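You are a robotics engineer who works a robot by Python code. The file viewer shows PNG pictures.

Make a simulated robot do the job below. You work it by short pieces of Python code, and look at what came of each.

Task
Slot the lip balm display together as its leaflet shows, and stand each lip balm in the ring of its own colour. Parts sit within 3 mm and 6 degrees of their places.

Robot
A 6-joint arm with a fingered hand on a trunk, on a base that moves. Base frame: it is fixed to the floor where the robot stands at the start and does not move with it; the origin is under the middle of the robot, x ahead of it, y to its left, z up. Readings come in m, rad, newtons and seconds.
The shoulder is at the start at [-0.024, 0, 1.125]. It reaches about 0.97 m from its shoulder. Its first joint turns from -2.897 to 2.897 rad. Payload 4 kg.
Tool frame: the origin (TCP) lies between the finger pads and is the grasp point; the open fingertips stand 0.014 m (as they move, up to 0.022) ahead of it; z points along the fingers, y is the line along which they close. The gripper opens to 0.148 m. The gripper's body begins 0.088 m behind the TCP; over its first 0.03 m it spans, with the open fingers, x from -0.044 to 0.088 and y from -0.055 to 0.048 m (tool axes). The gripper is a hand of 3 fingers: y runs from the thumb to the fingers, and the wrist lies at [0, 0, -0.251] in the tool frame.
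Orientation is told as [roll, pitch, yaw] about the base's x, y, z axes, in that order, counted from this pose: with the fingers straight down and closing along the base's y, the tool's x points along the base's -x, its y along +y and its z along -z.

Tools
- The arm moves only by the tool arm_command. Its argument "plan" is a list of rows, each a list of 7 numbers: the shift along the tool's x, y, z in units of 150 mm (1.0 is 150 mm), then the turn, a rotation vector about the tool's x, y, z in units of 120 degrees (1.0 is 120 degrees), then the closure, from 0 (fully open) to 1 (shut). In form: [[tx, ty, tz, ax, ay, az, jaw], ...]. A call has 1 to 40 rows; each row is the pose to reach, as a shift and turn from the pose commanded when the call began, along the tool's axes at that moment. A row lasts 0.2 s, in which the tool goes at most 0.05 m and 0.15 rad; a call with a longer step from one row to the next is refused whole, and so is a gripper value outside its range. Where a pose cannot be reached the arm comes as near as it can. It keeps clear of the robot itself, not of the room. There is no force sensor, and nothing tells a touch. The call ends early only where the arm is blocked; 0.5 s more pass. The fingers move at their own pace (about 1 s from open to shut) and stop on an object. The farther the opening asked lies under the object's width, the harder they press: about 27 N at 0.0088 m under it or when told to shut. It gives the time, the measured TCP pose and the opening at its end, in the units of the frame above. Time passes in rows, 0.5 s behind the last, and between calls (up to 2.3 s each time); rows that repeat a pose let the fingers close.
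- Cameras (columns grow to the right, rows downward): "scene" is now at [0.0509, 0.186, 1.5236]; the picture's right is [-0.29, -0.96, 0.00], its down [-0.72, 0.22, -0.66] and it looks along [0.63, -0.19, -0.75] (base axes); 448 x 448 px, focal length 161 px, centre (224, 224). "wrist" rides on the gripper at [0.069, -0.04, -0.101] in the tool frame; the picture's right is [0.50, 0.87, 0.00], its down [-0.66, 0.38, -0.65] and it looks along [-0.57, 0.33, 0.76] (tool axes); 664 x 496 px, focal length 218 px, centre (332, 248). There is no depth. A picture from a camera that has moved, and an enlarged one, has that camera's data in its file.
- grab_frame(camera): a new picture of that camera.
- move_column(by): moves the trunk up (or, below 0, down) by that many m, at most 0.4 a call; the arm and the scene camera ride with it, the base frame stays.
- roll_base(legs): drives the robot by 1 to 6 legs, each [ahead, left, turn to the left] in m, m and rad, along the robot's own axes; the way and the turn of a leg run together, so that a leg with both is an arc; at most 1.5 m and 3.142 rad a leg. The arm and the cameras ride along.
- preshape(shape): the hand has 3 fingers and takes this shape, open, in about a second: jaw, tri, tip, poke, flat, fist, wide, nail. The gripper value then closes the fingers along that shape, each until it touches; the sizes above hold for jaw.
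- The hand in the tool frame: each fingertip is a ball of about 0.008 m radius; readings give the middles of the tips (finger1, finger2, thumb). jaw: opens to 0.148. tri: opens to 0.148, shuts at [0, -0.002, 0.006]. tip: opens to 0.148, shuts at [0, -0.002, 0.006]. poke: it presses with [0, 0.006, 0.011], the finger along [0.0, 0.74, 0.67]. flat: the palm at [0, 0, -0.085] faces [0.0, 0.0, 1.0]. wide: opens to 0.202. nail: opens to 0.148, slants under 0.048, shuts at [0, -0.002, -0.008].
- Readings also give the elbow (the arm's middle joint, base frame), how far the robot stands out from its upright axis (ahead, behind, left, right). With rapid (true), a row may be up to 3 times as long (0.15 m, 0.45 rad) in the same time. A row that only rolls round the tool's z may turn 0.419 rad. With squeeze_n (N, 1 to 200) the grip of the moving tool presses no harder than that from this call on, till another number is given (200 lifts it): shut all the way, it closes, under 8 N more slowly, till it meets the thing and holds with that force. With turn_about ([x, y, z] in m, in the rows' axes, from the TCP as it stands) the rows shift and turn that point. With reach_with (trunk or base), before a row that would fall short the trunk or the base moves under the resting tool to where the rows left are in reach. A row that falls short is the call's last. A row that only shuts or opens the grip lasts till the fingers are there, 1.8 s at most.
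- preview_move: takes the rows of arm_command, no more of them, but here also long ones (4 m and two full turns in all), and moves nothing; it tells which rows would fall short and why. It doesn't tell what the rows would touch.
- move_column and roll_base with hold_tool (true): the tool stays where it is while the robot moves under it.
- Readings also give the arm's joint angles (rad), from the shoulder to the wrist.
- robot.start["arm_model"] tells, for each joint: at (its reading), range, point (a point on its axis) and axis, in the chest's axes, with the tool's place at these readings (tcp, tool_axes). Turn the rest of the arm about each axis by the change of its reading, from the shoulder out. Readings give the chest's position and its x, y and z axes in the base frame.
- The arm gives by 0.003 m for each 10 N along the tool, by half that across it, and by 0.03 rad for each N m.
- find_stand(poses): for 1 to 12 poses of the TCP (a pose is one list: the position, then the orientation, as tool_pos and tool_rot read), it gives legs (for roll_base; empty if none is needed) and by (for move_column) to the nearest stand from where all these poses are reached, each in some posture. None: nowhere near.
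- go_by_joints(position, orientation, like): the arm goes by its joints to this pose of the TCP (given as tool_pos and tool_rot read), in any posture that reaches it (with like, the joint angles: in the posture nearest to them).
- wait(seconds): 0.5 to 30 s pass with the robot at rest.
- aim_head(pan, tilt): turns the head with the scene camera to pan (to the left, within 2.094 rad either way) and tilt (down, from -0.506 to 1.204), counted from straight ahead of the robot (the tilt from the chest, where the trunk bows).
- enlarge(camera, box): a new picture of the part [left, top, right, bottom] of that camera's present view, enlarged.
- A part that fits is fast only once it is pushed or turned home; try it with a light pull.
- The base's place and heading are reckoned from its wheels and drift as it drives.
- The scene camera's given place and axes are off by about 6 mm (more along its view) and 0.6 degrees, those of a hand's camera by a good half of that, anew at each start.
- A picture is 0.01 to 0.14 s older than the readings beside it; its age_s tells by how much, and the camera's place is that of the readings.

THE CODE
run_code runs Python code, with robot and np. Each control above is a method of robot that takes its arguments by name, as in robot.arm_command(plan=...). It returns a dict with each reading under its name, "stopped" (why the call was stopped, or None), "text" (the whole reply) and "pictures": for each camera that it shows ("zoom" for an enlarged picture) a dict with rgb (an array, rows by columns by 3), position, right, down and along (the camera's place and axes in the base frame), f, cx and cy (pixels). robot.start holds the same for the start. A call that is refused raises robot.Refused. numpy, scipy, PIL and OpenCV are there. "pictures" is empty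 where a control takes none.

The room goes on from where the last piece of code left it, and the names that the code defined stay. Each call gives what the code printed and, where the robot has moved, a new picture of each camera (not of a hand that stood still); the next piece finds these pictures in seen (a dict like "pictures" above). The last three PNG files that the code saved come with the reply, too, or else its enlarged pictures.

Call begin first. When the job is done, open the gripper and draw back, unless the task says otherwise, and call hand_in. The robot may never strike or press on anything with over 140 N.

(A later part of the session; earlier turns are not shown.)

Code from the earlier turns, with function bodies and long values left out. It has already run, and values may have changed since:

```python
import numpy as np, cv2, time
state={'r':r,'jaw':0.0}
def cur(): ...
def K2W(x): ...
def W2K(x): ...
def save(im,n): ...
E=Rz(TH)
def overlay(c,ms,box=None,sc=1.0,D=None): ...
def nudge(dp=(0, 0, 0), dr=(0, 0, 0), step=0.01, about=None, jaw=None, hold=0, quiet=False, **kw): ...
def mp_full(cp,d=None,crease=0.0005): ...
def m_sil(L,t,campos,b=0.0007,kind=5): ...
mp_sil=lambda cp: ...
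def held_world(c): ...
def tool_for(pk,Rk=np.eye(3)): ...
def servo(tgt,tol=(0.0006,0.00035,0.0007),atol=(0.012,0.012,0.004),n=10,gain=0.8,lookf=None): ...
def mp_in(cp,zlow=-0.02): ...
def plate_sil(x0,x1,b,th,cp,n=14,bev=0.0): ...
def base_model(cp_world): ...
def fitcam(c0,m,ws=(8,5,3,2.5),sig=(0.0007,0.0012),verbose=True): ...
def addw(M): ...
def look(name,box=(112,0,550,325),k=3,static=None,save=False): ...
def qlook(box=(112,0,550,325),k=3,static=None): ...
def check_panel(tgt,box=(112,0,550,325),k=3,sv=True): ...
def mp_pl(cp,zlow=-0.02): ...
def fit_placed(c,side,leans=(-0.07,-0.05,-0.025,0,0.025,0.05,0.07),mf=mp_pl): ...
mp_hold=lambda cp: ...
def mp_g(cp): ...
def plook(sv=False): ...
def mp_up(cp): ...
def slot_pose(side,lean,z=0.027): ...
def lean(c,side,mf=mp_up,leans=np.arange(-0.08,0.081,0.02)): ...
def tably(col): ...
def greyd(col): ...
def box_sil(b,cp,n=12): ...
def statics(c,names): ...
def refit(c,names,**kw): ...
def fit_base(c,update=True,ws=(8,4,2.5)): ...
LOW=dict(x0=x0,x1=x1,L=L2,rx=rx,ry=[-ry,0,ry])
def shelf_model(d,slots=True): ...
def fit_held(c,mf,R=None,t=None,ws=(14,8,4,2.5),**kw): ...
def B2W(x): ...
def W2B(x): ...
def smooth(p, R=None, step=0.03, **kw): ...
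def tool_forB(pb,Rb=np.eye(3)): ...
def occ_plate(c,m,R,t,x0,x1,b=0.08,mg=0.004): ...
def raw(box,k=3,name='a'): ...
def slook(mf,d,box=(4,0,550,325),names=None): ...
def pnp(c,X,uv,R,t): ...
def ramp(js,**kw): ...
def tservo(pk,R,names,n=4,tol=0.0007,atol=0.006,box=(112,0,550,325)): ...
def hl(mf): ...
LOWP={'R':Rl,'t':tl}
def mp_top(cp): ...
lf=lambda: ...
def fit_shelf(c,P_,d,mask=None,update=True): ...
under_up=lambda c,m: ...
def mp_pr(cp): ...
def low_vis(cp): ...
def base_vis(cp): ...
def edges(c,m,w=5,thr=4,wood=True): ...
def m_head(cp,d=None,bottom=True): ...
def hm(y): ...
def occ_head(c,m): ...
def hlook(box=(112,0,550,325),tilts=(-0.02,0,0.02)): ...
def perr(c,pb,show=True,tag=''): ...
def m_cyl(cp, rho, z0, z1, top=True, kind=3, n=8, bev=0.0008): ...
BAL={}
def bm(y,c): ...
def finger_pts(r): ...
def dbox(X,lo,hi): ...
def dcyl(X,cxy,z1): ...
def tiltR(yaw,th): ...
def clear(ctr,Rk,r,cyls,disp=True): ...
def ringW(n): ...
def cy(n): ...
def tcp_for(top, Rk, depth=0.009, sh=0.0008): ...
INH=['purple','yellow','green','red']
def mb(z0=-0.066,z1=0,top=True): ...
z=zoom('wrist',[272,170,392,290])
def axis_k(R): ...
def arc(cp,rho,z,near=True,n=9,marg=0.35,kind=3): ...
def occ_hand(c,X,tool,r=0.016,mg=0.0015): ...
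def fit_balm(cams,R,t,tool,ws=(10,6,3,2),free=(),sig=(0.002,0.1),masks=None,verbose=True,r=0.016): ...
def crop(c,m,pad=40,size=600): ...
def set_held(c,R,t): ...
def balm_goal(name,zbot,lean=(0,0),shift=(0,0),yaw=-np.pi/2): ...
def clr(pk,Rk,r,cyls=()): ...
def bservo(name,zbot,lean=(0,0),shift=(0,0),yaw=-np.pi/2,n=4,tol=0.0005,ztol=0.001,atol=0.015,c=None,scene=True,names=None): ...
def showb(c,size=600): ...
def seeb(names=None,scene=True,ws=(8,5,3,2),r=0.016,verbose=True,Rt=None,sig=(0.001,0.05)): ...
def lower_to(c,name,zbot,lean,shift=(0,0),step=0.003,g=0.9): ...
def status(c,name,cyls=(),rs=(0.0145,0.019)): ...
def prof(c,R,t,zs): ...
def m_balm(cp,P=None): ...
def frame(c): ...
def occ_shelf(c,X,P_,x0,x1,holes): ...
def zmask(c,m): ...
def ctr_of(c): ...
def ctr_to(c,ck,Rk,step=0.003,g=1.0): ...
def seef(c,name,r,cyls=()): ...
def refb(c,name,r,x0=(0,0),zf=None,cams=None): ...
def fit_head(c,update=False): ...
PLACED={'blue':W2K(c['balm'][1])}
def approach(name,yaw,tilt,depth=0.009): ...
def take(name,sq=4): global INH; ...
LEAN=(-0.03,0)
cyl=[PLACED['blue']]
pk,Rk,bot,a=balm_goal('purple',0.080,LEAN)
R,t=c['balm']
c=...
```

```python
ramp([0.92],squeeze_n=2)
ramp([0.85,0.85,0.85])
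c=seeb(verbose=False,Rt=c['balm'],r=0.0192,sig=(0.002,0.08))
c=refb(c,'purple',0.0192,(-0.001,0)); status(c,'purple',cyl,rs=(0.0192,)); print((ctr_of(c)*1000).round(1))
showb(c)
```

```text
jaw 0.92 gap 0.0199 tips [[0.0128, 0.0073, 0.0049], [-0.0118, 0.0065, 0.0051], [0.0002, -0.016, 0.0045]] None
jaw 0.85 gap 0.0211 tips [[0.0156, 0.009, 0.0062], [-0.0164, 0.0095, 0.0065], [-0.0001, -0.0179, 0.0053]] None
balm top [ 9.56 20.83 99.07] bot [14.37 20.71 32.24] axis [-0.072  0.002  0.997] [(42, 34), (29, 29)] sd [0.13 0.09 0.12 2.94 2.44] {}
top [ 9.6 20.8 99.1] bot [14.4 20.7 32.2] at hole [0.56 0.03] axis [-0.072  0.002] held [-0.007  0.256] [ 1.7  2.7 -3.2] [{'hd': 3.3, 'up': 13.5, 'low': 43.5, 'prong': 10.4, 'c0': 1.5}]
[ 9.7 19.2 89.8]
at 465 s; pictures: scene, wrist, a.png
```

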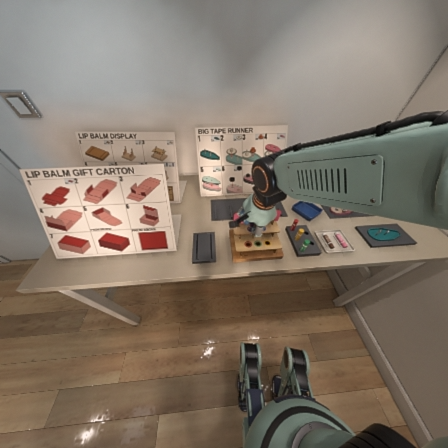

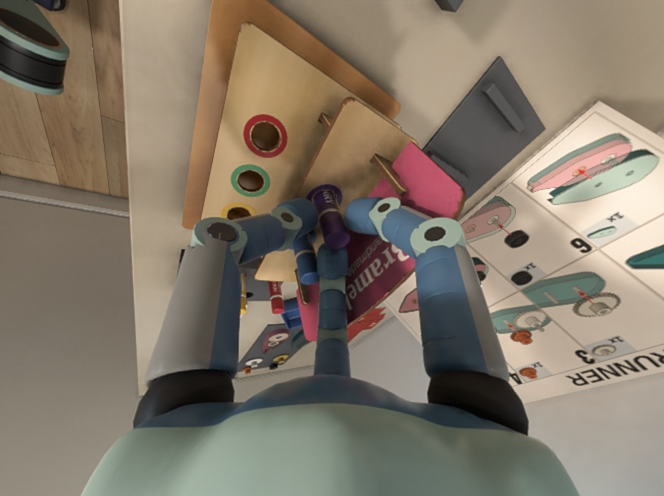

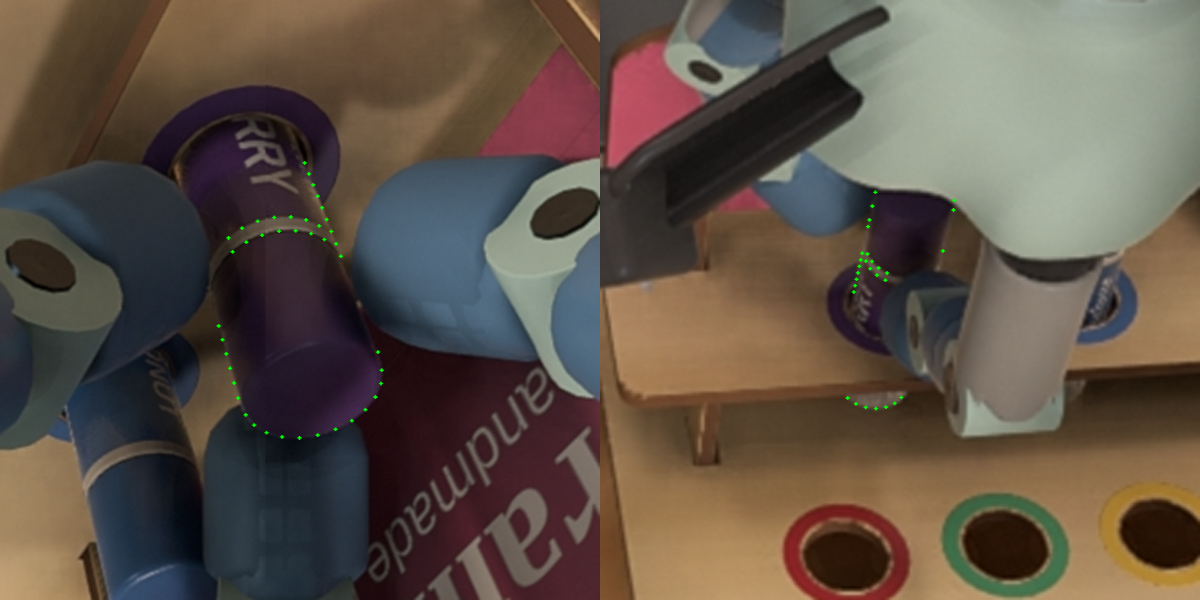

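```python
ctr_to(c,[0.0092,0.0205,0.0897],tiltR(-np.pi/2,0.43),step=0.002)
c=seef(c,'purple',0.0185,cyl)
ctr_to(c,[0.0110,0.0207,0.0897],tiltR(-np.pi/2,0.43),step=0.001,g=0.9)
c=seeb(verbose=False,Rt=c['balm'],r=0.0185,sig=(0.002,0.08))
c=refb(c,'purple',0.0185,(0,0)); status(c,'purple',cyl,rs=(0.0185,)); print((ctr_of(c)*1000).round(1))
showb(c)
```

```text
top [ 9.5 20.9 99.1] bot [14.4 20.8 32.3] at hole [0.52 0.11] axis [-0.074  0.001] held [0.006 0.349] [-0.3  4.4 -2.7] [{'hd': 6.4, 'up': 11.6, 'low': 41.6, 'prong': 10.7, 'c0': 2.7}]
   ctr [ 9.1 21.3 89.3] tilt 0.431 (199, 147)
balm top [ 9.71 20.71 98.84] bot [14.48 20.73 32.01] axis [-0.071 -0.     0.997] [(40, 37), (23, 23)] sd [0.14 0.09 0.11 2.91 2.5 ] {}
top [ 9.7 20.7 98.8] bot [14.5 20.7 32. ] at hole [ 0.66 -0.01] axis [-0.071 -0.   ] held [0.006 0.349] [ 0.8  3.6 -2.9] [{'hd': 5.6, 'up': 11.7, 'low': 41.7, 'prong': 11.2, 'c0': 2.0}]
[10.  20.1 89.4]
at 467 s; pictures: scene, wrist, a.png
```

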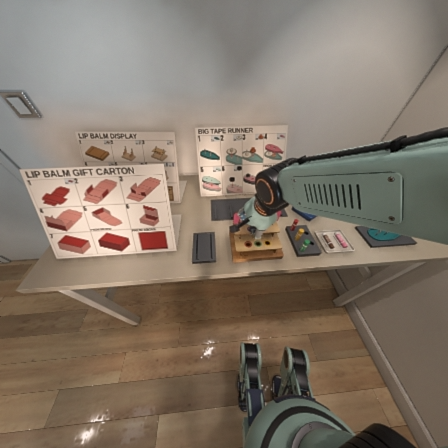

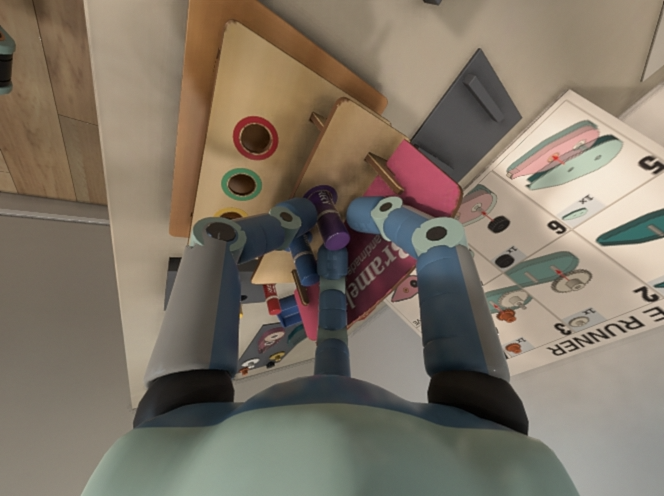

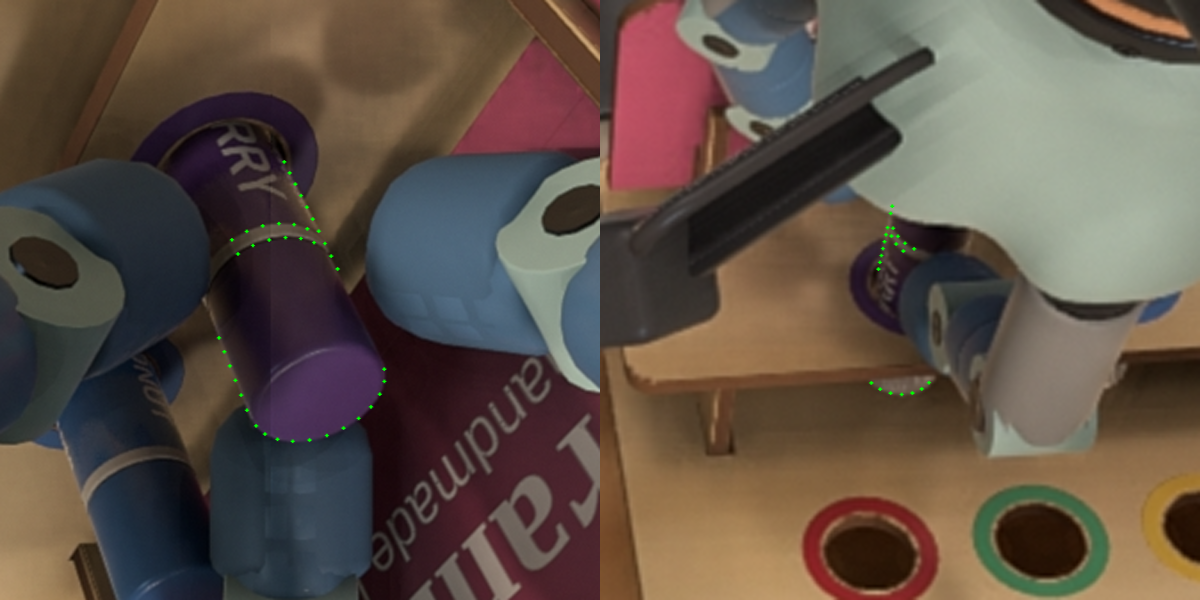

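```python
for i in range(3):
    R,t=c['balm']
    if axis_k(R)[0]>-0.022: break
    ctr_to(c,[min(ctr_of(c)[0]+(0.0013 if i==0 else 0.0008),0.0122),0.0207,0.0897],tiltR(-np.pi/2,0.43),step=0.0007)
    c=seeb(verbose=False,Rt=c['balm'],r=0.0185,sig=(0.002,0.08))
    c=refb(c,'purple',0.0185,(0,0)); print((ctr_of(c)*1000).round(1))
status(c,'purple',cyl,rs=(0.0185,))
showb(c)
```

```text
balm top [ 9.76 20.57 98.99] bot [14.42 20.91 32.15] axis [-0.07  -0.005  0.998] [(43, 36), (22, 21)] sd [0.16 0.09 0.11 2.9  2.63] {}
[11.6 21.  89.7]
balm top [ 9.74 20.58 98.97] bot [14.4  20.86 32.14] axis [-0.07  -0.004  0.998] [(43, 35), (19, 19)] sd [0.16 0.09 0.12 2.84 2.62] {}
[11.6 21.  89.6]
balm top [11.94 20.69 98.93] bot [13.03 21.09 31.94] axis [-0.016 -0.006  1.   ] [(42, 38), (19, 19)] sd [0.14 0.09 0.11 2.79 2.62] {}
[12.2 21.  89.8]
top [11.9 20.7 98.9] bot [13.  21.1 31.9] at hole [0.69 0.2 ] axis [-0.016 -0.006] held [0.004 0.399] [-0.   3.4 -2.7] [{'hd': 3.3, 'up': 12.1, 'low': 42.1, 'prong': 9.8, 'c0': 3.3}]
at 469 s; pictures: scene, wrist, a.png
```

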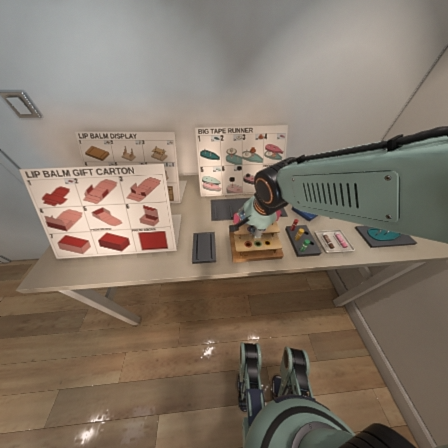

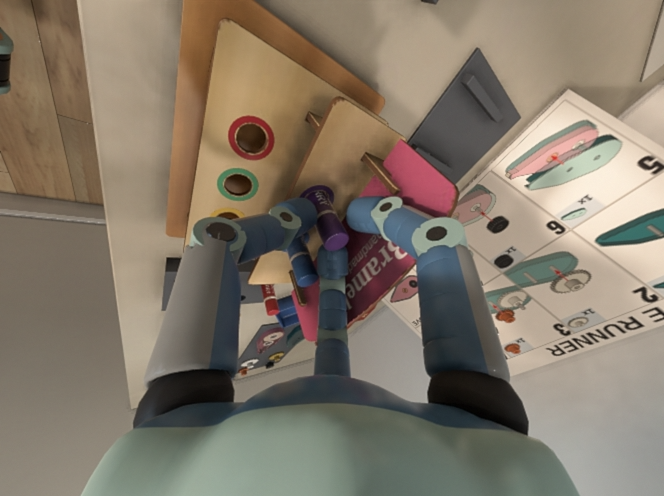

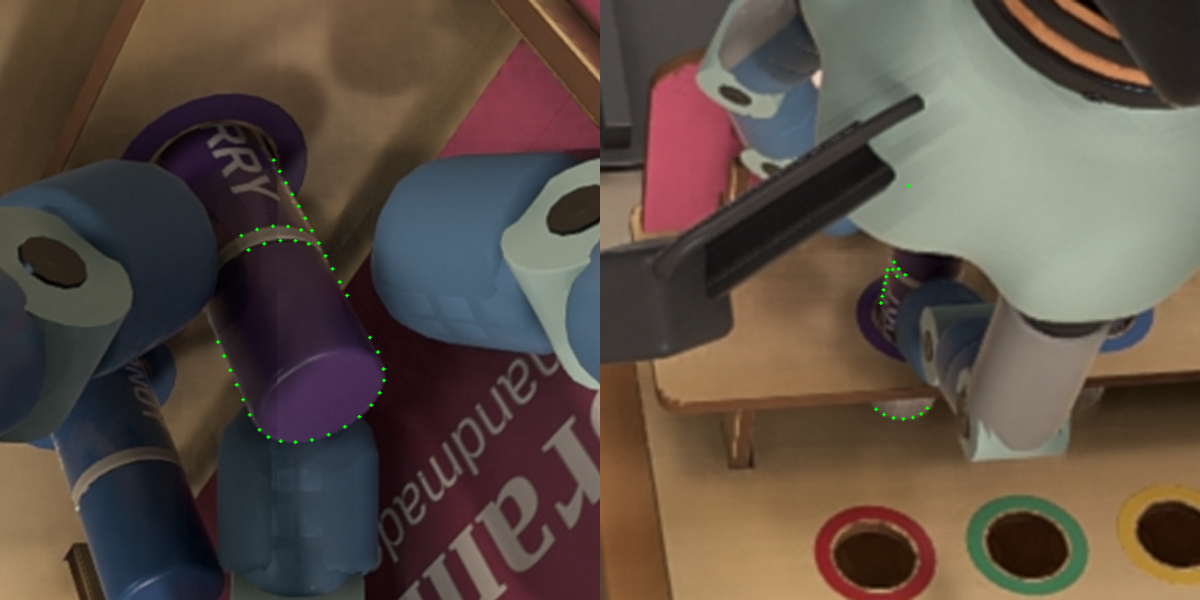

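```python
nudge([-0.0013,0.0003,0.0],step=0.001,hold=1,quiet=True)
nudge([0,0.0003,0.012],step=0.004,quiet=True)
nudge([0,0,0.016],step=0.005,quiet=True)
nudge([-0.03,-0.02,0.045],step=0.012,hold=2)
c=seeb(verbose=False,Rt=c['balm'],r=0.019)
mm=[]
for n in ('blue','purple'):
    c=refb(c,n,0.019); PLACED[n]=W2K(c['balm'][1]); mm.append(c['mms'][0])
cb=frame(c); mh=fit_head(cb)
save(overlay(c,[c['mm'],np.vstack(mm),mh]),'a')
```

```text
-> kit [-21.5   1.4 169.1] [ 0.34  -0.331 -1.547] gap 0.0216 stopped None
balm top [ 12.65 -19.05  98.54] bot [ 12.62 -19.12  31.54] axis [0.    0.001 1.   ] [(57, 47), (32, 32)] sd [0.17 0.1  0.2  3.15 2.96] {}
balm top [12.05 20.8  98.75] bot [13.03 20.45 31.75] axis [-0.014  0.005  1.   ] [(62, 55), (65, 65)] sd [0.15 0.05 0.18 2.2  2.54] {}
cam (51, 51, array([-0.1,  0.3,  0.6, -0.2,  0.6, -0.5]))
shelf [22.86 -0.71 30.52] [ 0.  -2.6  0.3] 128
shelf [35.67 -0.45 60.72] [-0.   1.1 -4.6] 82
header [35.53 -0.59 70.9 ] up [-0.0009 -0.0002  1.    ] moved [ 0.32 -0.35 -0.09] 67
at 474 s; pictures: scene, wrist, a.png
```

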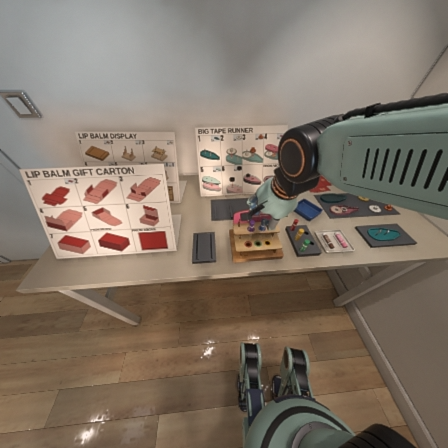

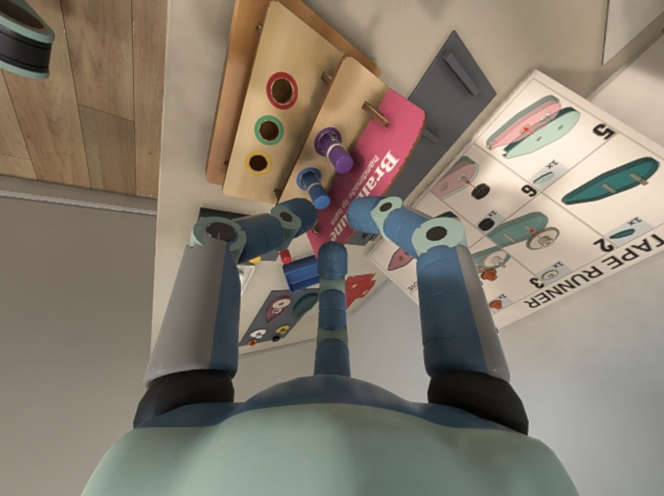

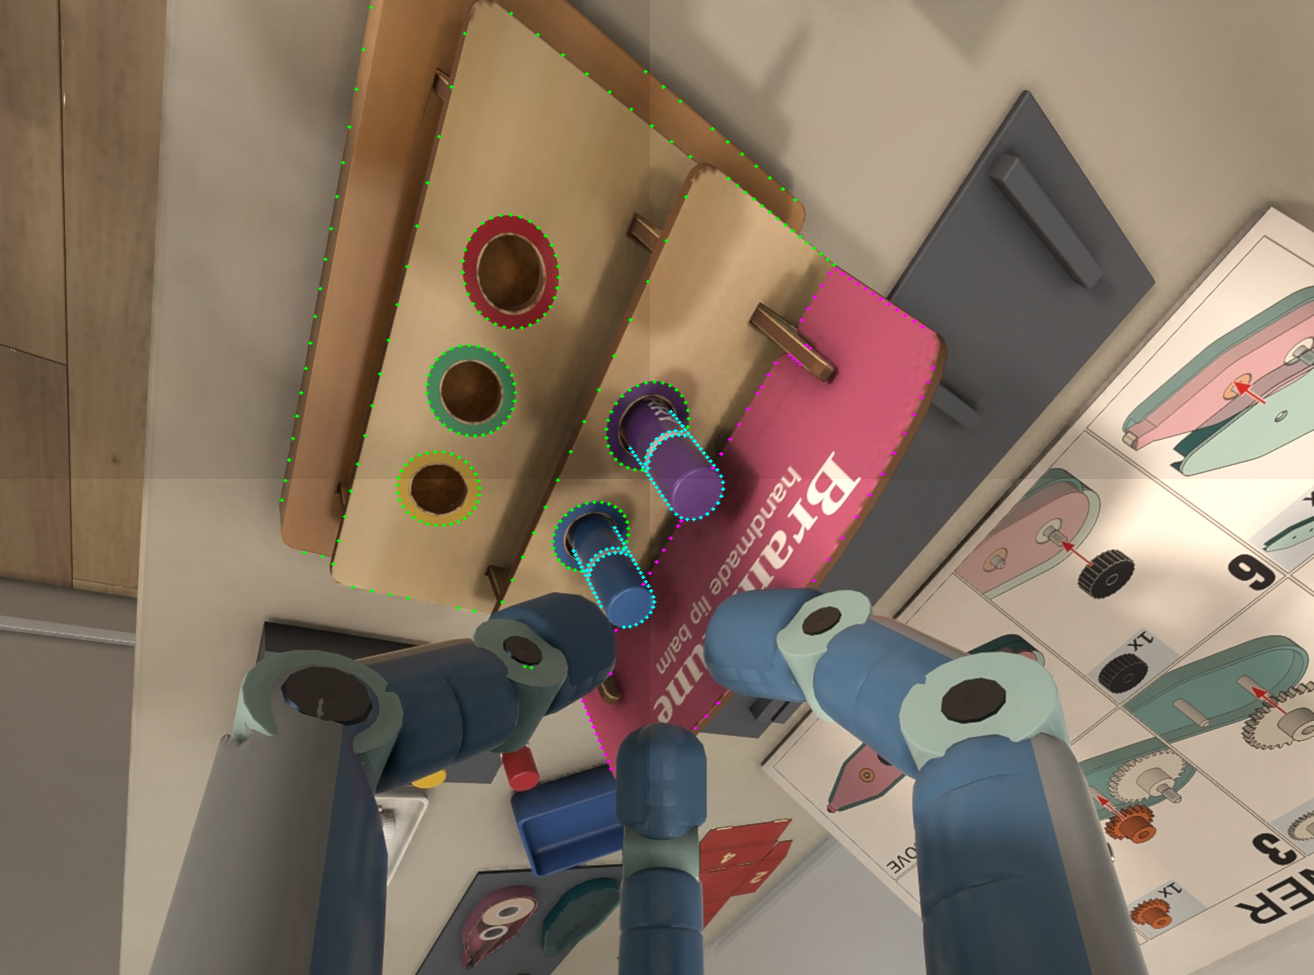

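```python
up=[PLACED['blue'],PLACED['purple']]
def clr2(name,nb,tilt,dyaw,depth,drop,r,dx=0):
    h=W2K(ringW(name)); Rk=tiltR(-np.pi/2+dyaw,tilt)
    ctr=np.array([h[0]+0.0008+dx,h[1],0.067+drop-depth])
    cy=[np.r_[W2K(ringW(n))[:2],0.067] for n in nb]
    o=clear(ctr,Rk,r,up+cy); return o
for tilt in (0.05,0.15,0.25):
    for dyaw in (0,0.1,0.2,0.3):
        for depth,drop in ((0.008,0.001),(0.006,0.003)):
            o=clr2('green',['yellow'],tilt,dyaw,depth,drop,0.0155); o2=clr2('green',['yellow'],tilt,dyaw,depth,drop,0.019)
            print(tilt,dyaw,depth,drop,'hold up/ub/nb',o['up'],min(o['c0'],o['c1']),o['c2'],' open',o2['up'],min(o2['c0'],o2['c1']),o2['c2'],'hd',o2['hd'])
for n in ('yellow','red'): print(n,clr2(n,['green'],0.15,0,0.008,0.001,0.019))
save(z['rgb'][:50,:50],'zz')
```

```text
0.05 0 0.008 0.001 hold up/ub/nb 3.9 8.1 2.0  open 2.3 8.1 0.8 hd 26.9
0.05 0 0.006 0.003 hold up/ub/nb 5.1 8.1 3.3  open 3.4 8.1 1.9 hd 26.9
0.05 0.1 0.008 0.001 hold up/ub/nb 2.5 5.0 3.8  open 0.7 5.1 3.0 hd 22.5
0.05 0.1 0.006 0.003 hold up/ub/nb 3.8 5.4 4.9  open 1.9 5.1 3.9 hd 22.5
0.05 0.2 0.008 0.001 hold up/ub/nb 1.2 1.0 5.7  open -0.9 0.9 5.2 hd 18.4
0.05 0.2 0.006 0.003 hold up/ub/nb 2.6 1.6 6.6  open 0.5 1.2 6.0 hd 18.4
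0.05 0.3 0.008 0.001 hold up/ub/nb 0.0 -3.0 7.6  open -2.3 -3.4 7.5 hd 14.6
0.05 0.3 0.006 0.003 hold up/ub/nb 1.6 -2.2 8.4  open -0.8 -2.7 8.1 hd 14.6
0.15 0 0.008 0.001 hold up/ub/nb 4.5 11.3 1.7  open 3.0 11.1 0.5 hd 32.0
0.15 0 0.006 0.003 hold up/ub/nb 5.3 11.3 3.3  open 3.8 11.1 1.9 hd 32.0
0.15 0.1 0.008 0.001 hold up/ub/nb 3.1 8.6 3.4  open 1.3 8.3 2.5 hd 27.5
0.15 0.1 0.006 0.003 hold up/ub/nb 4.1 8.6 4.7  open 2.3 8.3 3.7 hd 27.5
0.15 0.2 0.008 0.001 hold up/ub/nb 1.8 4.7 5.1  open -0.2 4.5 4.7 hd 23.3
0.15 0.2 0.006 0.003 hold up/ub/nb 2.9 5.1 6.3  open 0.9 4.5 5.7 hd 23.3
0.15 0.3 0.008 0.001 hold up/ub/nb 0.6 0.9 7.0  open -1.5 0.5 6.8 hd 19.4
0.15 0.3 0.006 0.003 hold up/ub/nb 1.9 1.8 8.0  open -0.3 0.8 7.7 hd 19.4
0.25 0 0.008 0.001 hold up/ub/nb 4.9 14.5 1.5  open 3.3 13.9 0.3 hd 37.2
0.25 0 0.006 0.003 hold up/ub/nb 5.7 14.5 3.2  open 4.3 13.9 1.9 hd 37.2
0.25 0.1 0.008 0.001 hold up/ub/nb 3.6 12.0 3.0  open 1.7 11.5 2.1 hd 32.7
0.25 0.1 0.006 0.003 hold up/ub/nb 4.5 12.1 4.6  open 2.9 11.5 3.6 hd 32.7
0.25 0.2 0.008 0.001 hold up/ub/nb 2.4 8.6 4.6  open 0.2 8.0 4.1 hd 28.5
0.25 0.2 0.006 0.003 hold up/ub/nb 3.4 8.7 6.1  open 1.5 8.2 5.4 hd 28.5
0.25 0.3 0.008 0.001 hold up/ub/nb 1.3 5.0 6.4  open -1.2 4.4 6.2 hd 24.4
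0.25 0.3 0.006 0.003 hold up/ub/nb 2.4 5.4 7.7  open 0.4 4.6 7.4 hd 24.4
yellow {'hd': 31.8, 'up': 2.8, 'low': 17.2, 'prong': 29.2, 'c0': 13.8, 'c1': 8.9, 'c2': 0.7}
red {'hd': 32.1, 'up': 3.1, 'low': 17.2, 'prong': 29.7, 'c0': 9.4, 'c1': 13.8, 'c2': 0.5}
at 474 s; pictures: zz.png
```

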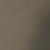

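```python
fit_shelf(cb,LOWP,LOW,under_up,update=False)
for yw in (0.3,0.4,0.5,0.6,0.7):
    Rk=tiltR(-np.pi/2+yw,0.17); print(yw,clr(tcp_for(BAL['yellow'],Rk,0.007,0),Rk,0.026,[BAL[n] for n in INH]))
c=approach('yellow',-np.pi/2+0.5,0.17,depth=0.007)
```

```text
shelf [22.86 -0.71 30.52] [ 0.  -2.6  0.3] 128
0.3 {'hd': 27.6, 'up': 32.3, 'low': 48.2, 'prong': 38.3, 'c0': 8.6, 'c1': -0.3, 'c2': 16.9}
0.4 {'hd': 31.5, 'up': 32.1, 'low': 47.9, 'prong': 40.7, 'c0': 8.6, 'c1': 2.6, 'c2': 14.1}
0.5 {'hd': 36.1, 'up': 32.3, 'low': 47.8, 'prong': 44.0, 'c0': 8.6, 'c1': 5.9, 'c2': 11.5}
0.6 {'hd': 41.0, 'up': 32.9, 'low': 48.0, 'prong': 47.9, 'c0': 8.6, 'c1': 9.4, 'c2': 9.0}
0.7 {'hd': 46.1, 'up': 34.0, 'low': 48.4, 'prong': 52.3, 'c0': 8.6, 'c1': 12.8, 'c2': 6.7}
{'hd': 36.1, 'up': 32.3, 'low': 47.8, 'prong': 44.0, 'c0': 8.6, 'c1': 5.9, 'c2': 11.5}
-> kit [ -28.5 -121.4  169.8] [ 0.151 -0.097 -1.066] gap 0.0216 stopped None
-> kit [  -1.6 -159.9   89.5] [ 0.157 -0.088 -1.067] gap 0.0353 stopped None
0 err [-1.11  1.73 12.72] [4.3 0.4 1.8] (123, 116)
1 err [0.75 0.01 0.92] [ 2.9 -0.3  1.4] (123, 110)
-> kit [  -2.1 -162.1   49.4] [ 0.157 -0.088 -1.067] gap 0.0353 stopped None
0 err [-0.47 -0.86 -0.07] [2.8 0.9 1.3] (121, 106)
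1 err [-0.45  0.09  0.05] [3.4 0.  1.9] (122, 112)
at 481 s; pictures: scene, wrist, a.png
```

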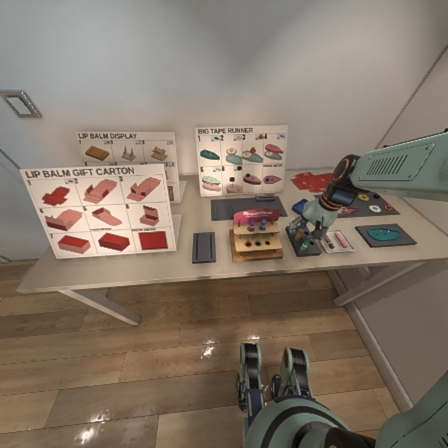

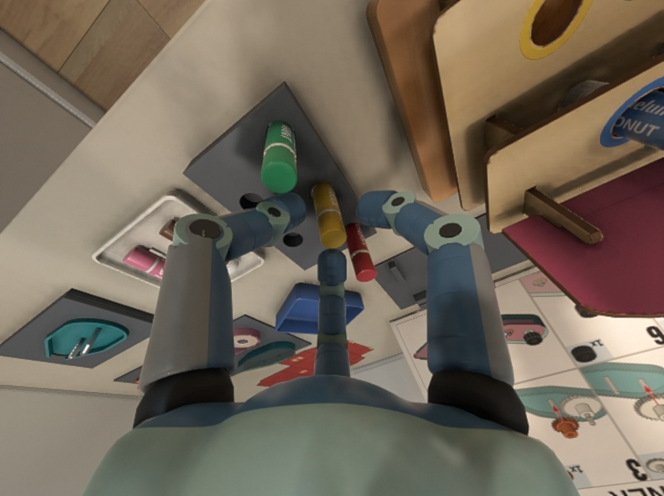

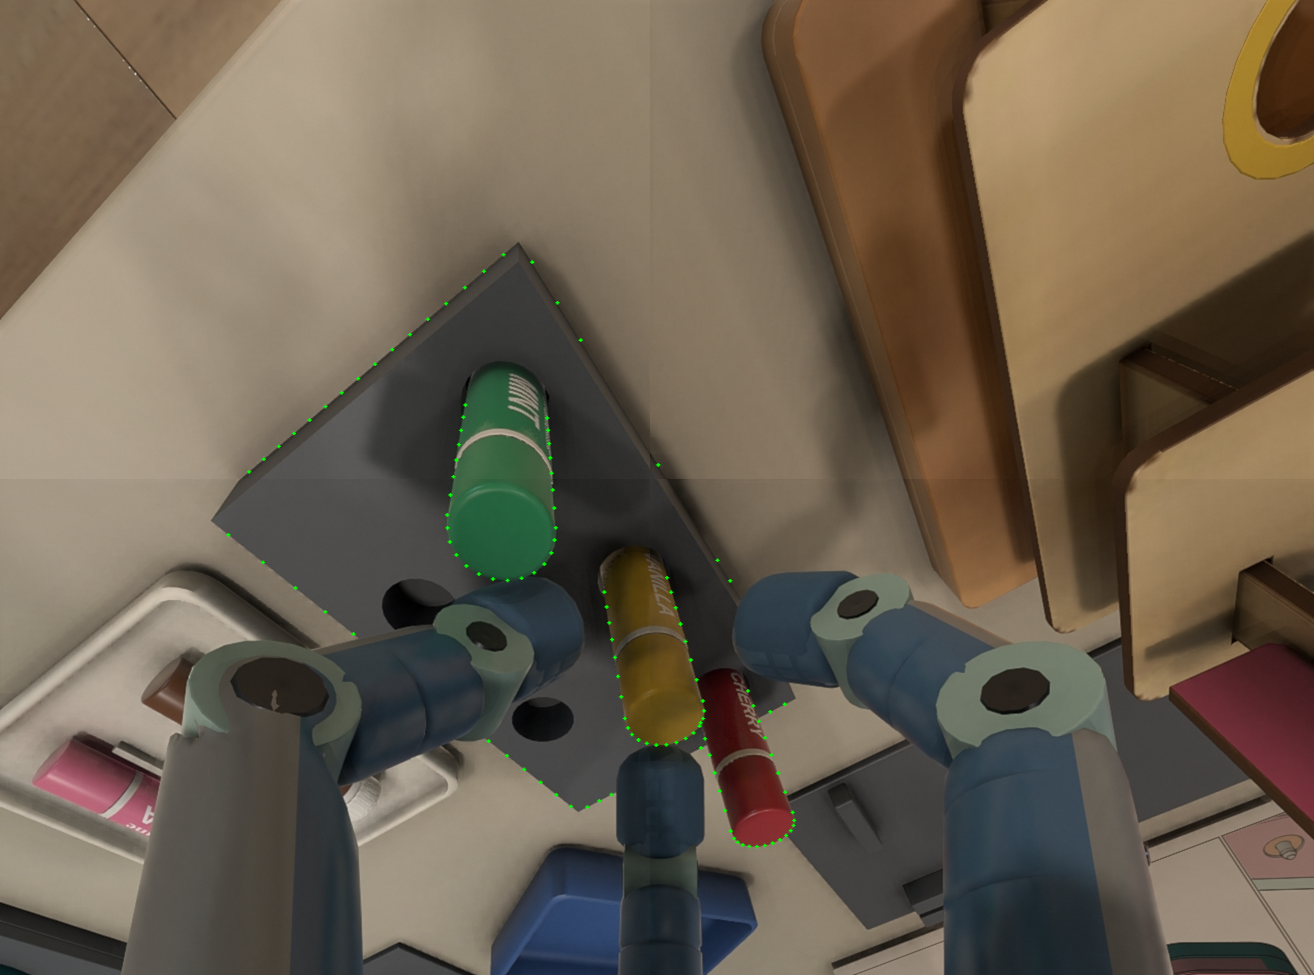

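```python
c=take('yellow')
```

```text
jaw 0.92 gap 0.0157 tips [[0.0127, 0.0069, 0.0045], [-0.0118, 0.0072, 0.0059], [-0.001, -0.0146, 0.0048]] None
balm top [  -0.55 -161.19   52.38] bot [  -0.92 -159.47  -14.6 ] axis [ 0.006 -0.026  1.   ] [(43, 42)] sd [ 0.39  0.09  0.29  5.36 12.69] {}
   in tool top [-0.14  0.92 -1.43] axis [-0.022  0.163 -0.986]
balm top [  -0.7  -161.57   75.95] bot [   1.84 -160.28    9.02] axis [-0.038 -0.019  0.999] [(64, 59)] sd [0.18 0.05 0.18 1.19 1.66] {}
   in tool top [ 0.56  0.3  -2.2 ] axis [ 0.004  0.129 -0.992]
-> kit [  -0.4 -158.9  153.3] [ 0.154 -0.09  -1.07 ] gap 0.0154 stopped None
balm top [  -0.61 -159.07  154.67] bot [   2.34 -157.72   87.75] axis [-0.044 -0.02   0.999] [(64, 60)] sd [0.17 0.05 0.17 1.09 1.51] {}
   in tool top [ 0.55  0.19 -2.22] axis [ 0.005  0.123 -0.992]
at 489 s; pictures: scene, wrist, a.png
```

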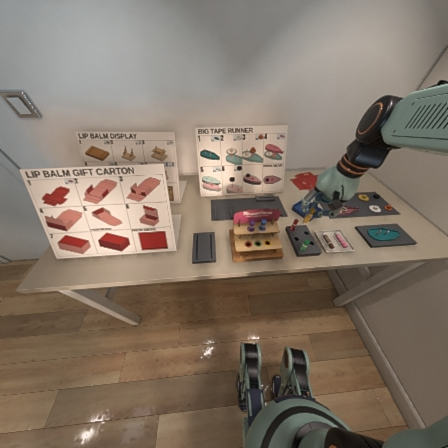

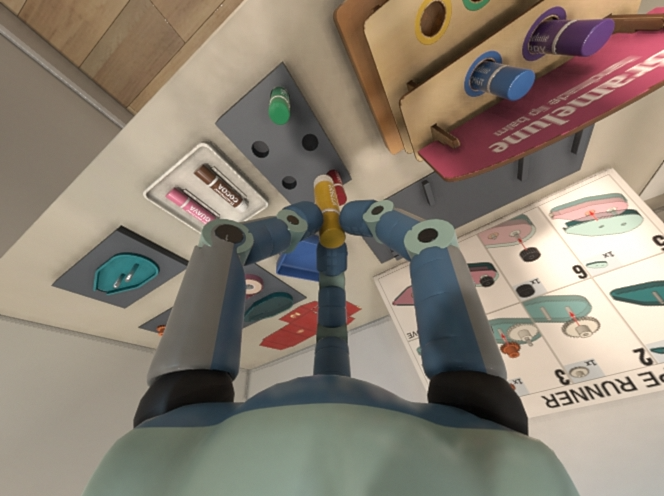

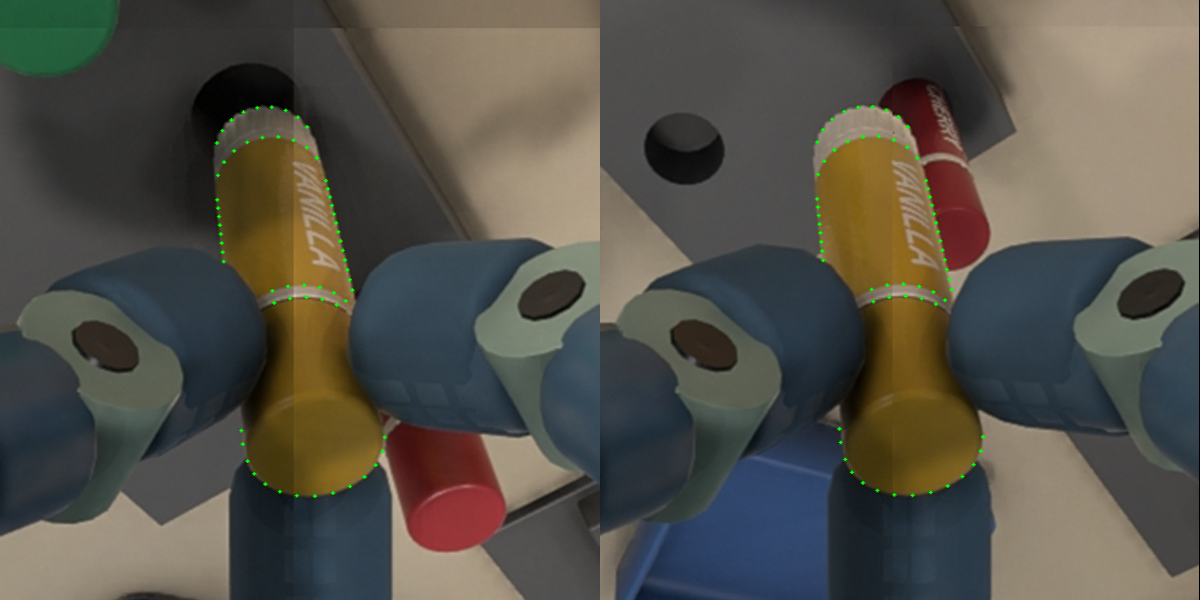

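```python
def to_ring(name,yaw=-np.pi/2,cyl=(),zhi=0.050):
    pk,Rk,bot,a=balm_goal(name,0.001,yaw=yaw); print('at seat',clr(pk,Rk,0.0155,cyl),clr(pk,Rk,0.019,cyl))
    pk,Rk,bot,a=balm_goal(name,zhi,yaw=yaw)
    smooth(K2W([-0.04,-0.11,0.156]),E@Rk,step=0.025)
    smooth(K2W([-0.036,pk[1],0.155]),E@Rk,step=0.025)
    smooth(K2W(pk+[-0.001,0,0]),E@Rk,step=0.012)
    c=seeb(ws=(12,8,5,3,2))
    c=bservo(name,0.042,yaw=yaw,n=3,tol=0.001,c=c,atol=0.02)
    c=bservo(name,0.0335,yaw=yaw,n=4,tol=0.0005,atol=0.03,c=c)
    status(c,name,cyl); showb(c); return c
cyl=[PLACED['blue'],PLACED['purple']]
c=to_ring('yellow',cyl=cyl)
```

```text
at seat {'hd': 31.7, 'up': 4.1, 'low': 17.9, 'prong': 28.8, 'c0': 13.0, 'c1': 9.1} {'hd': 30.4, 'up': 2.6, 'low': 17.5, 'prong': 28.3, 'c0': 12.9, 'c1': 8.0}
-> kit [ -38.8 -112.2  156. ] [ 0.099 -0.089 -1.568] gap 0.0157 stopped None
-> kit [-36.6 -34.5 153.7] [ 0.101 -0.1   -1.567] gap 0.0157 stopped None
-> kit [-33.8 -32.6 116. ] [ 0.095 -0.092 -1.569] gap 0.0157 stopped None
balm top [-33.41 -31.65 116.97] bot [-32.98 -31.61  49.98] axis [-0.006 -0.001  1.   ] [(62, 58), (54, 54)] sd [0.1  0.07 0.12 0.95 1.33] {}
   in tool top [ 0.28  0.23 -1.68] axis [ 0.004  0.113 -0.994]
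   cam (201, 170, array([-0.2, -0.6,  0.5,  0.6, -0.3,  1.8]))
0 bot [-33.  -31.6  50. ] err [-2.73  1.99] 7.98 axis [-0.006 -0.001] ang [ 1. -6.  1.] held [0.004 0.113] (201, 170)
1 bot [-29.1 -33.5  42.1] err [1.15 0.11] 0.12 axis [-0.003 -0.003] ang [ 3. -3.  0.] held [0.001 0.117] (202, 168)
2 bot [-31.7 -32.   42.3] err [-1.45  1.64] 0.29 axis [ 0.029 -0.033] ang [33. 29.  1.] held [-0.029  0.148] (204, 168)
0 bot [-31.7 -32.   42.3] err [-1.45  1.64] 8.79 axis [ 0.029 -0.033] ang [33. 29.  1.] held [-0.029  0.148] (204, 168)
1 bot [-30.1 -33.3  34.3] err [0.2  0.27] 0.83 axis [-0.017  0.001] ang [ -1. -17.  -1.] held [-0.022  0.129] (202, 158)
top [-31.2 -33.3 101.3] bot [-30.1 -33.3  34.3] at hole [0.3  0.27] axis [-0.017  0.001] held [-0.022  0.129] [-0.2  0.7 -1.2] [{'hd': 35.5, 'up': 28.2, 'low': 52.0, 'prong': 39.8, 'c0': 18.0, 'c1': 29.0}, {'hd': 34.2, 'up': 27.6, 'low': 51.3, 'prong': 37.8, 'c0': 16.5, 'c1': 26.8}]
at 497 s; pictures: scene, wrist, a.png
```

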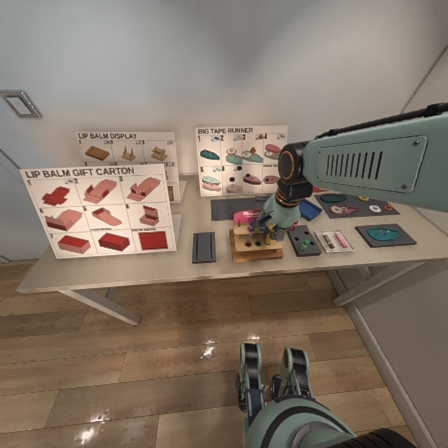

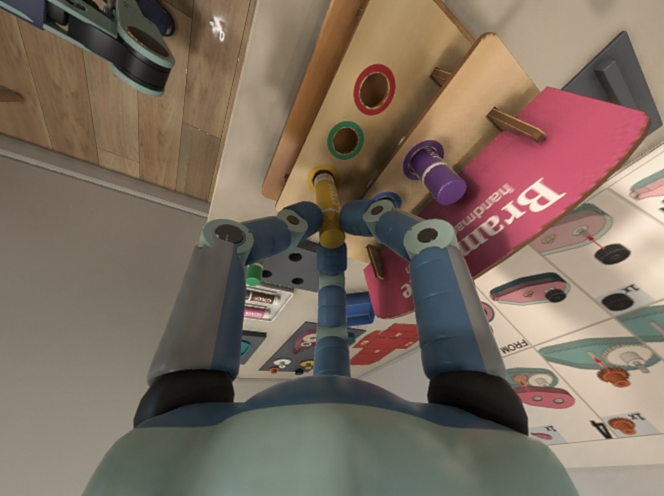

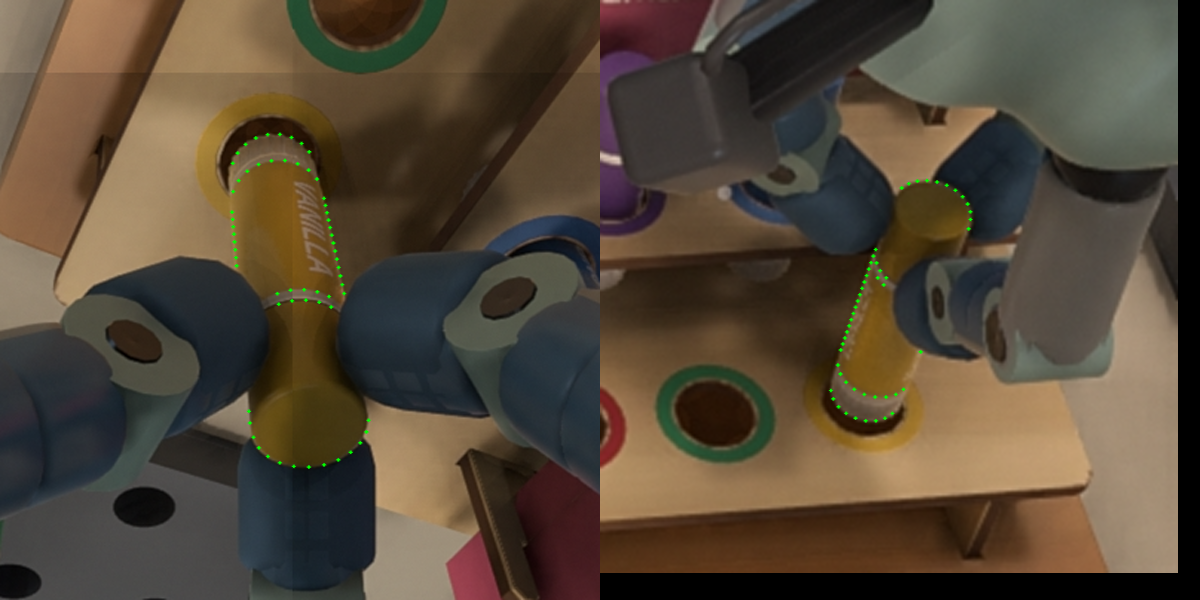

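```python
def insert(c,name,cyl,zs=(0.026,0.016,0.007,0.0018)):
    for zb in zs:
        z0=W2K(c['balm'][1])[2]; h0=state['held'][1][2]
        lower_to(c,name,zb,(0,0),(0,0),step=0.0025,g=0.7)
        c=seeb(verbose=False); status(c,name,cyl,rs=(0.0155,0.019))
        if state['held'][1][2]<h0-0.0015: print('PUSHED UP IN GRIP'); break
    showb(c); return c
c=insert(c,'yellow',cyl)
```

```text
top [-30.5 -33.3  93. ] bot [-29.3 -33.5  26. ] at hole [0.89 0.12] axis [-0.018  0.004] held [-0.017  0.128] [-0.   0.6 -1.3] [{'hd': 33.4, 'up': 20.1, 'low': 43.4, 'prong': 36.2, 'c0': 15.7, 'c1': 23.3}, {'hd': 32.2, 'up': 19.5, 'low': 42.8, 'prong': 35.1, 'c0': 15.0, 'c1': 21.7}]
top [-30.  -34.2  83.6] bot [-29.5 -33.5  16.7] at hole [ 0.69 -0.03] axis [-0.008 -0.01 ] held [-0.032  0.136] [-0.2  0.6 -1.4] [{'hd': 32.8, 'up': 12.1, 'low': 34.0, 'prong': 33.2, 'c0': 14.1, 'c1': 17.9}, {'hd': 31.6, 'up': 11.2, 'low': 33.5, 'prong': 32.2, 'c0': 13.8, 'c1': 16.5}]
top [-31.  -33.7  74.7] bot [-29.9 -32.8   7.7] at hole [0.02 0.5 ] axis [-0.016 -0.012] held [-0.033  0.13 ] [-0.3  0.4 -1.4] [{'hd': 33.7, 'up': 7.1, 'low': 25.0, 'prong': 31.8, 'c0': 15.0, 'c1': 13.4}, {'hd': 32.5, 'up': 5.7, 'low': 24.5, 'prong': 31.0, 'c0': 14.7, 'c1': 12.1}]
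top [-30.3 -33.3  68. ] bot [-29.5 -32.6   1. ] at hole [0.38 0.75] axis [-0.012 -0.011] held [-0.031  0.133] [-0.3  0.6 -1.9] [{'hd': 33.1, 'up': 4.6, 'low': 17.9, 'prong': 29.9, 'c0': 14.6, 'c1': 9.1}, {'hd': 31.9, 'up': 3.1, 'low': 17.4, 'prong': 29.2, 'c0': 14.3, 'c1': 8.1}]
at 502 s; pictures: scene, wrist, a.png
```

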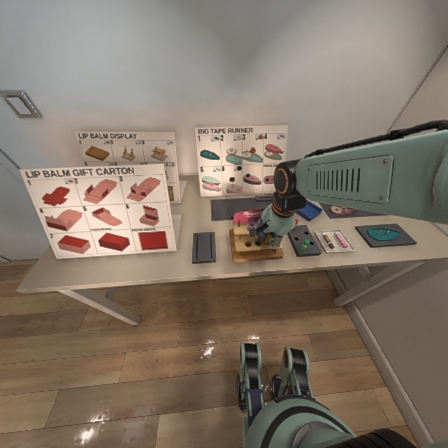

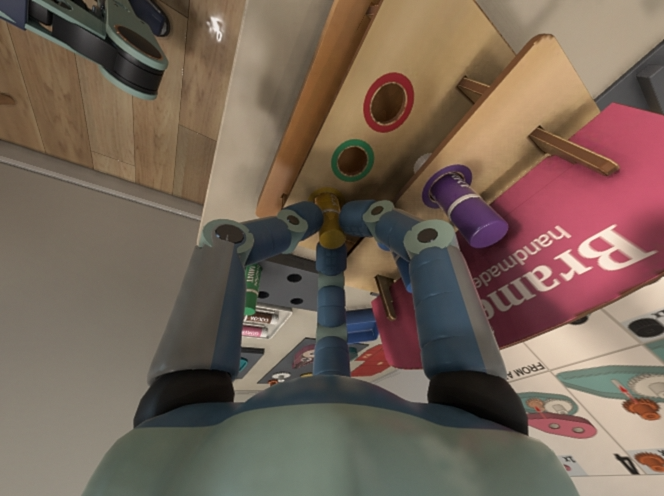

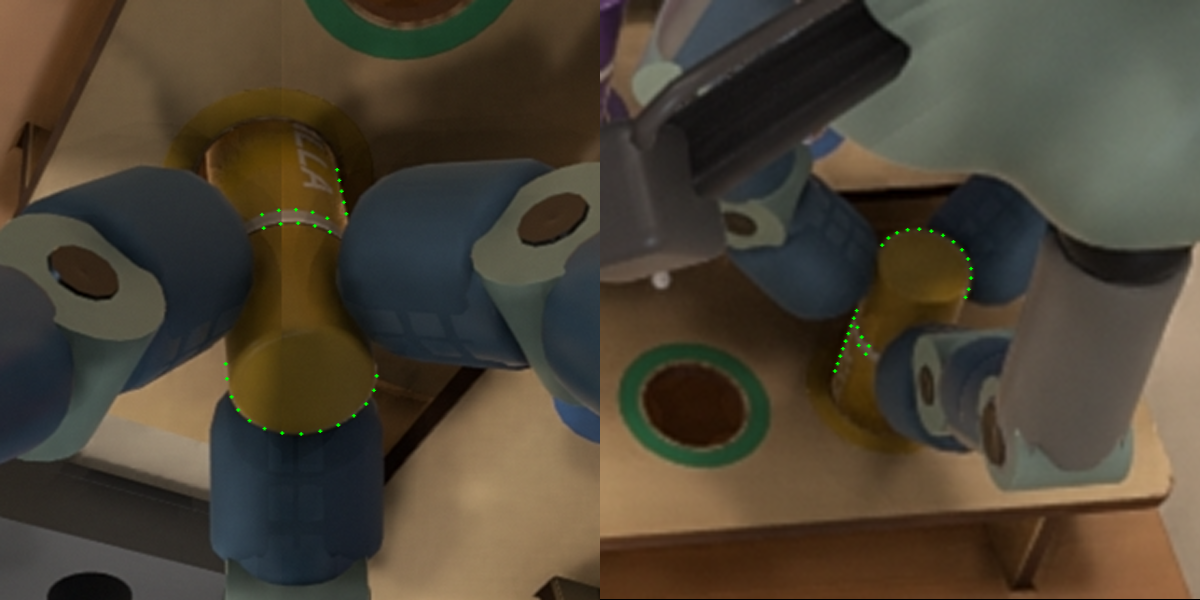

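```python
def release(c,name,cyl):
    ramp([0.92],squeeze_n=2)
    ramp([0.855,0.855,0.855])
    c=seeb(verbose=False,Rt=c['balm'],r=0.0185,sig=(0.002,0.08))
    c=refb(c,name,0.0185); status(c,name,cyl,rs=(0.0185,)); print((ctr_of(c)*1000).round(1)); showb(c); return c
c=release(c,'yellow',cyl)
```

```text
jaw 0.92 gap 0.0159 tips [[0.013, 0.0067, 0.0049], [-0.0121, 0.0071, 0.005], [-0.001, -0.0146, 0.0048]] None
jaw 0.855 gap 0.0219 tips [[0.0162, 0.0091, 0.0042], [-0.0161, 0.0085, 0.0052], [-0.0002, -0.0175, 0.006]] None
balm top [-29.91 -33.89  67.94] bot [-29.89 -32.03   0.97] axis [-0.    -0.028  1.   ] [(40, 39), (40, 40)] sd [0.13 0.11 0.12 6.07 5.47] {}
top [-29.9 -33.9  67.9] bot [-29.9 -32.    1. ] at hole [0.35 0.81] axis [-0.    -0.028] held [-0.045  0.139] [-0.9  1.1 -2.6] [{'hd': 32.0, 'up': 3.2, 'low': 16.8, 'prong': 29.2, 'c0': 14.4, 'c1': 7.8}]
[-29.9 -33.   59.4]
at 503 s; pictures: scene, wrist, a.png
```

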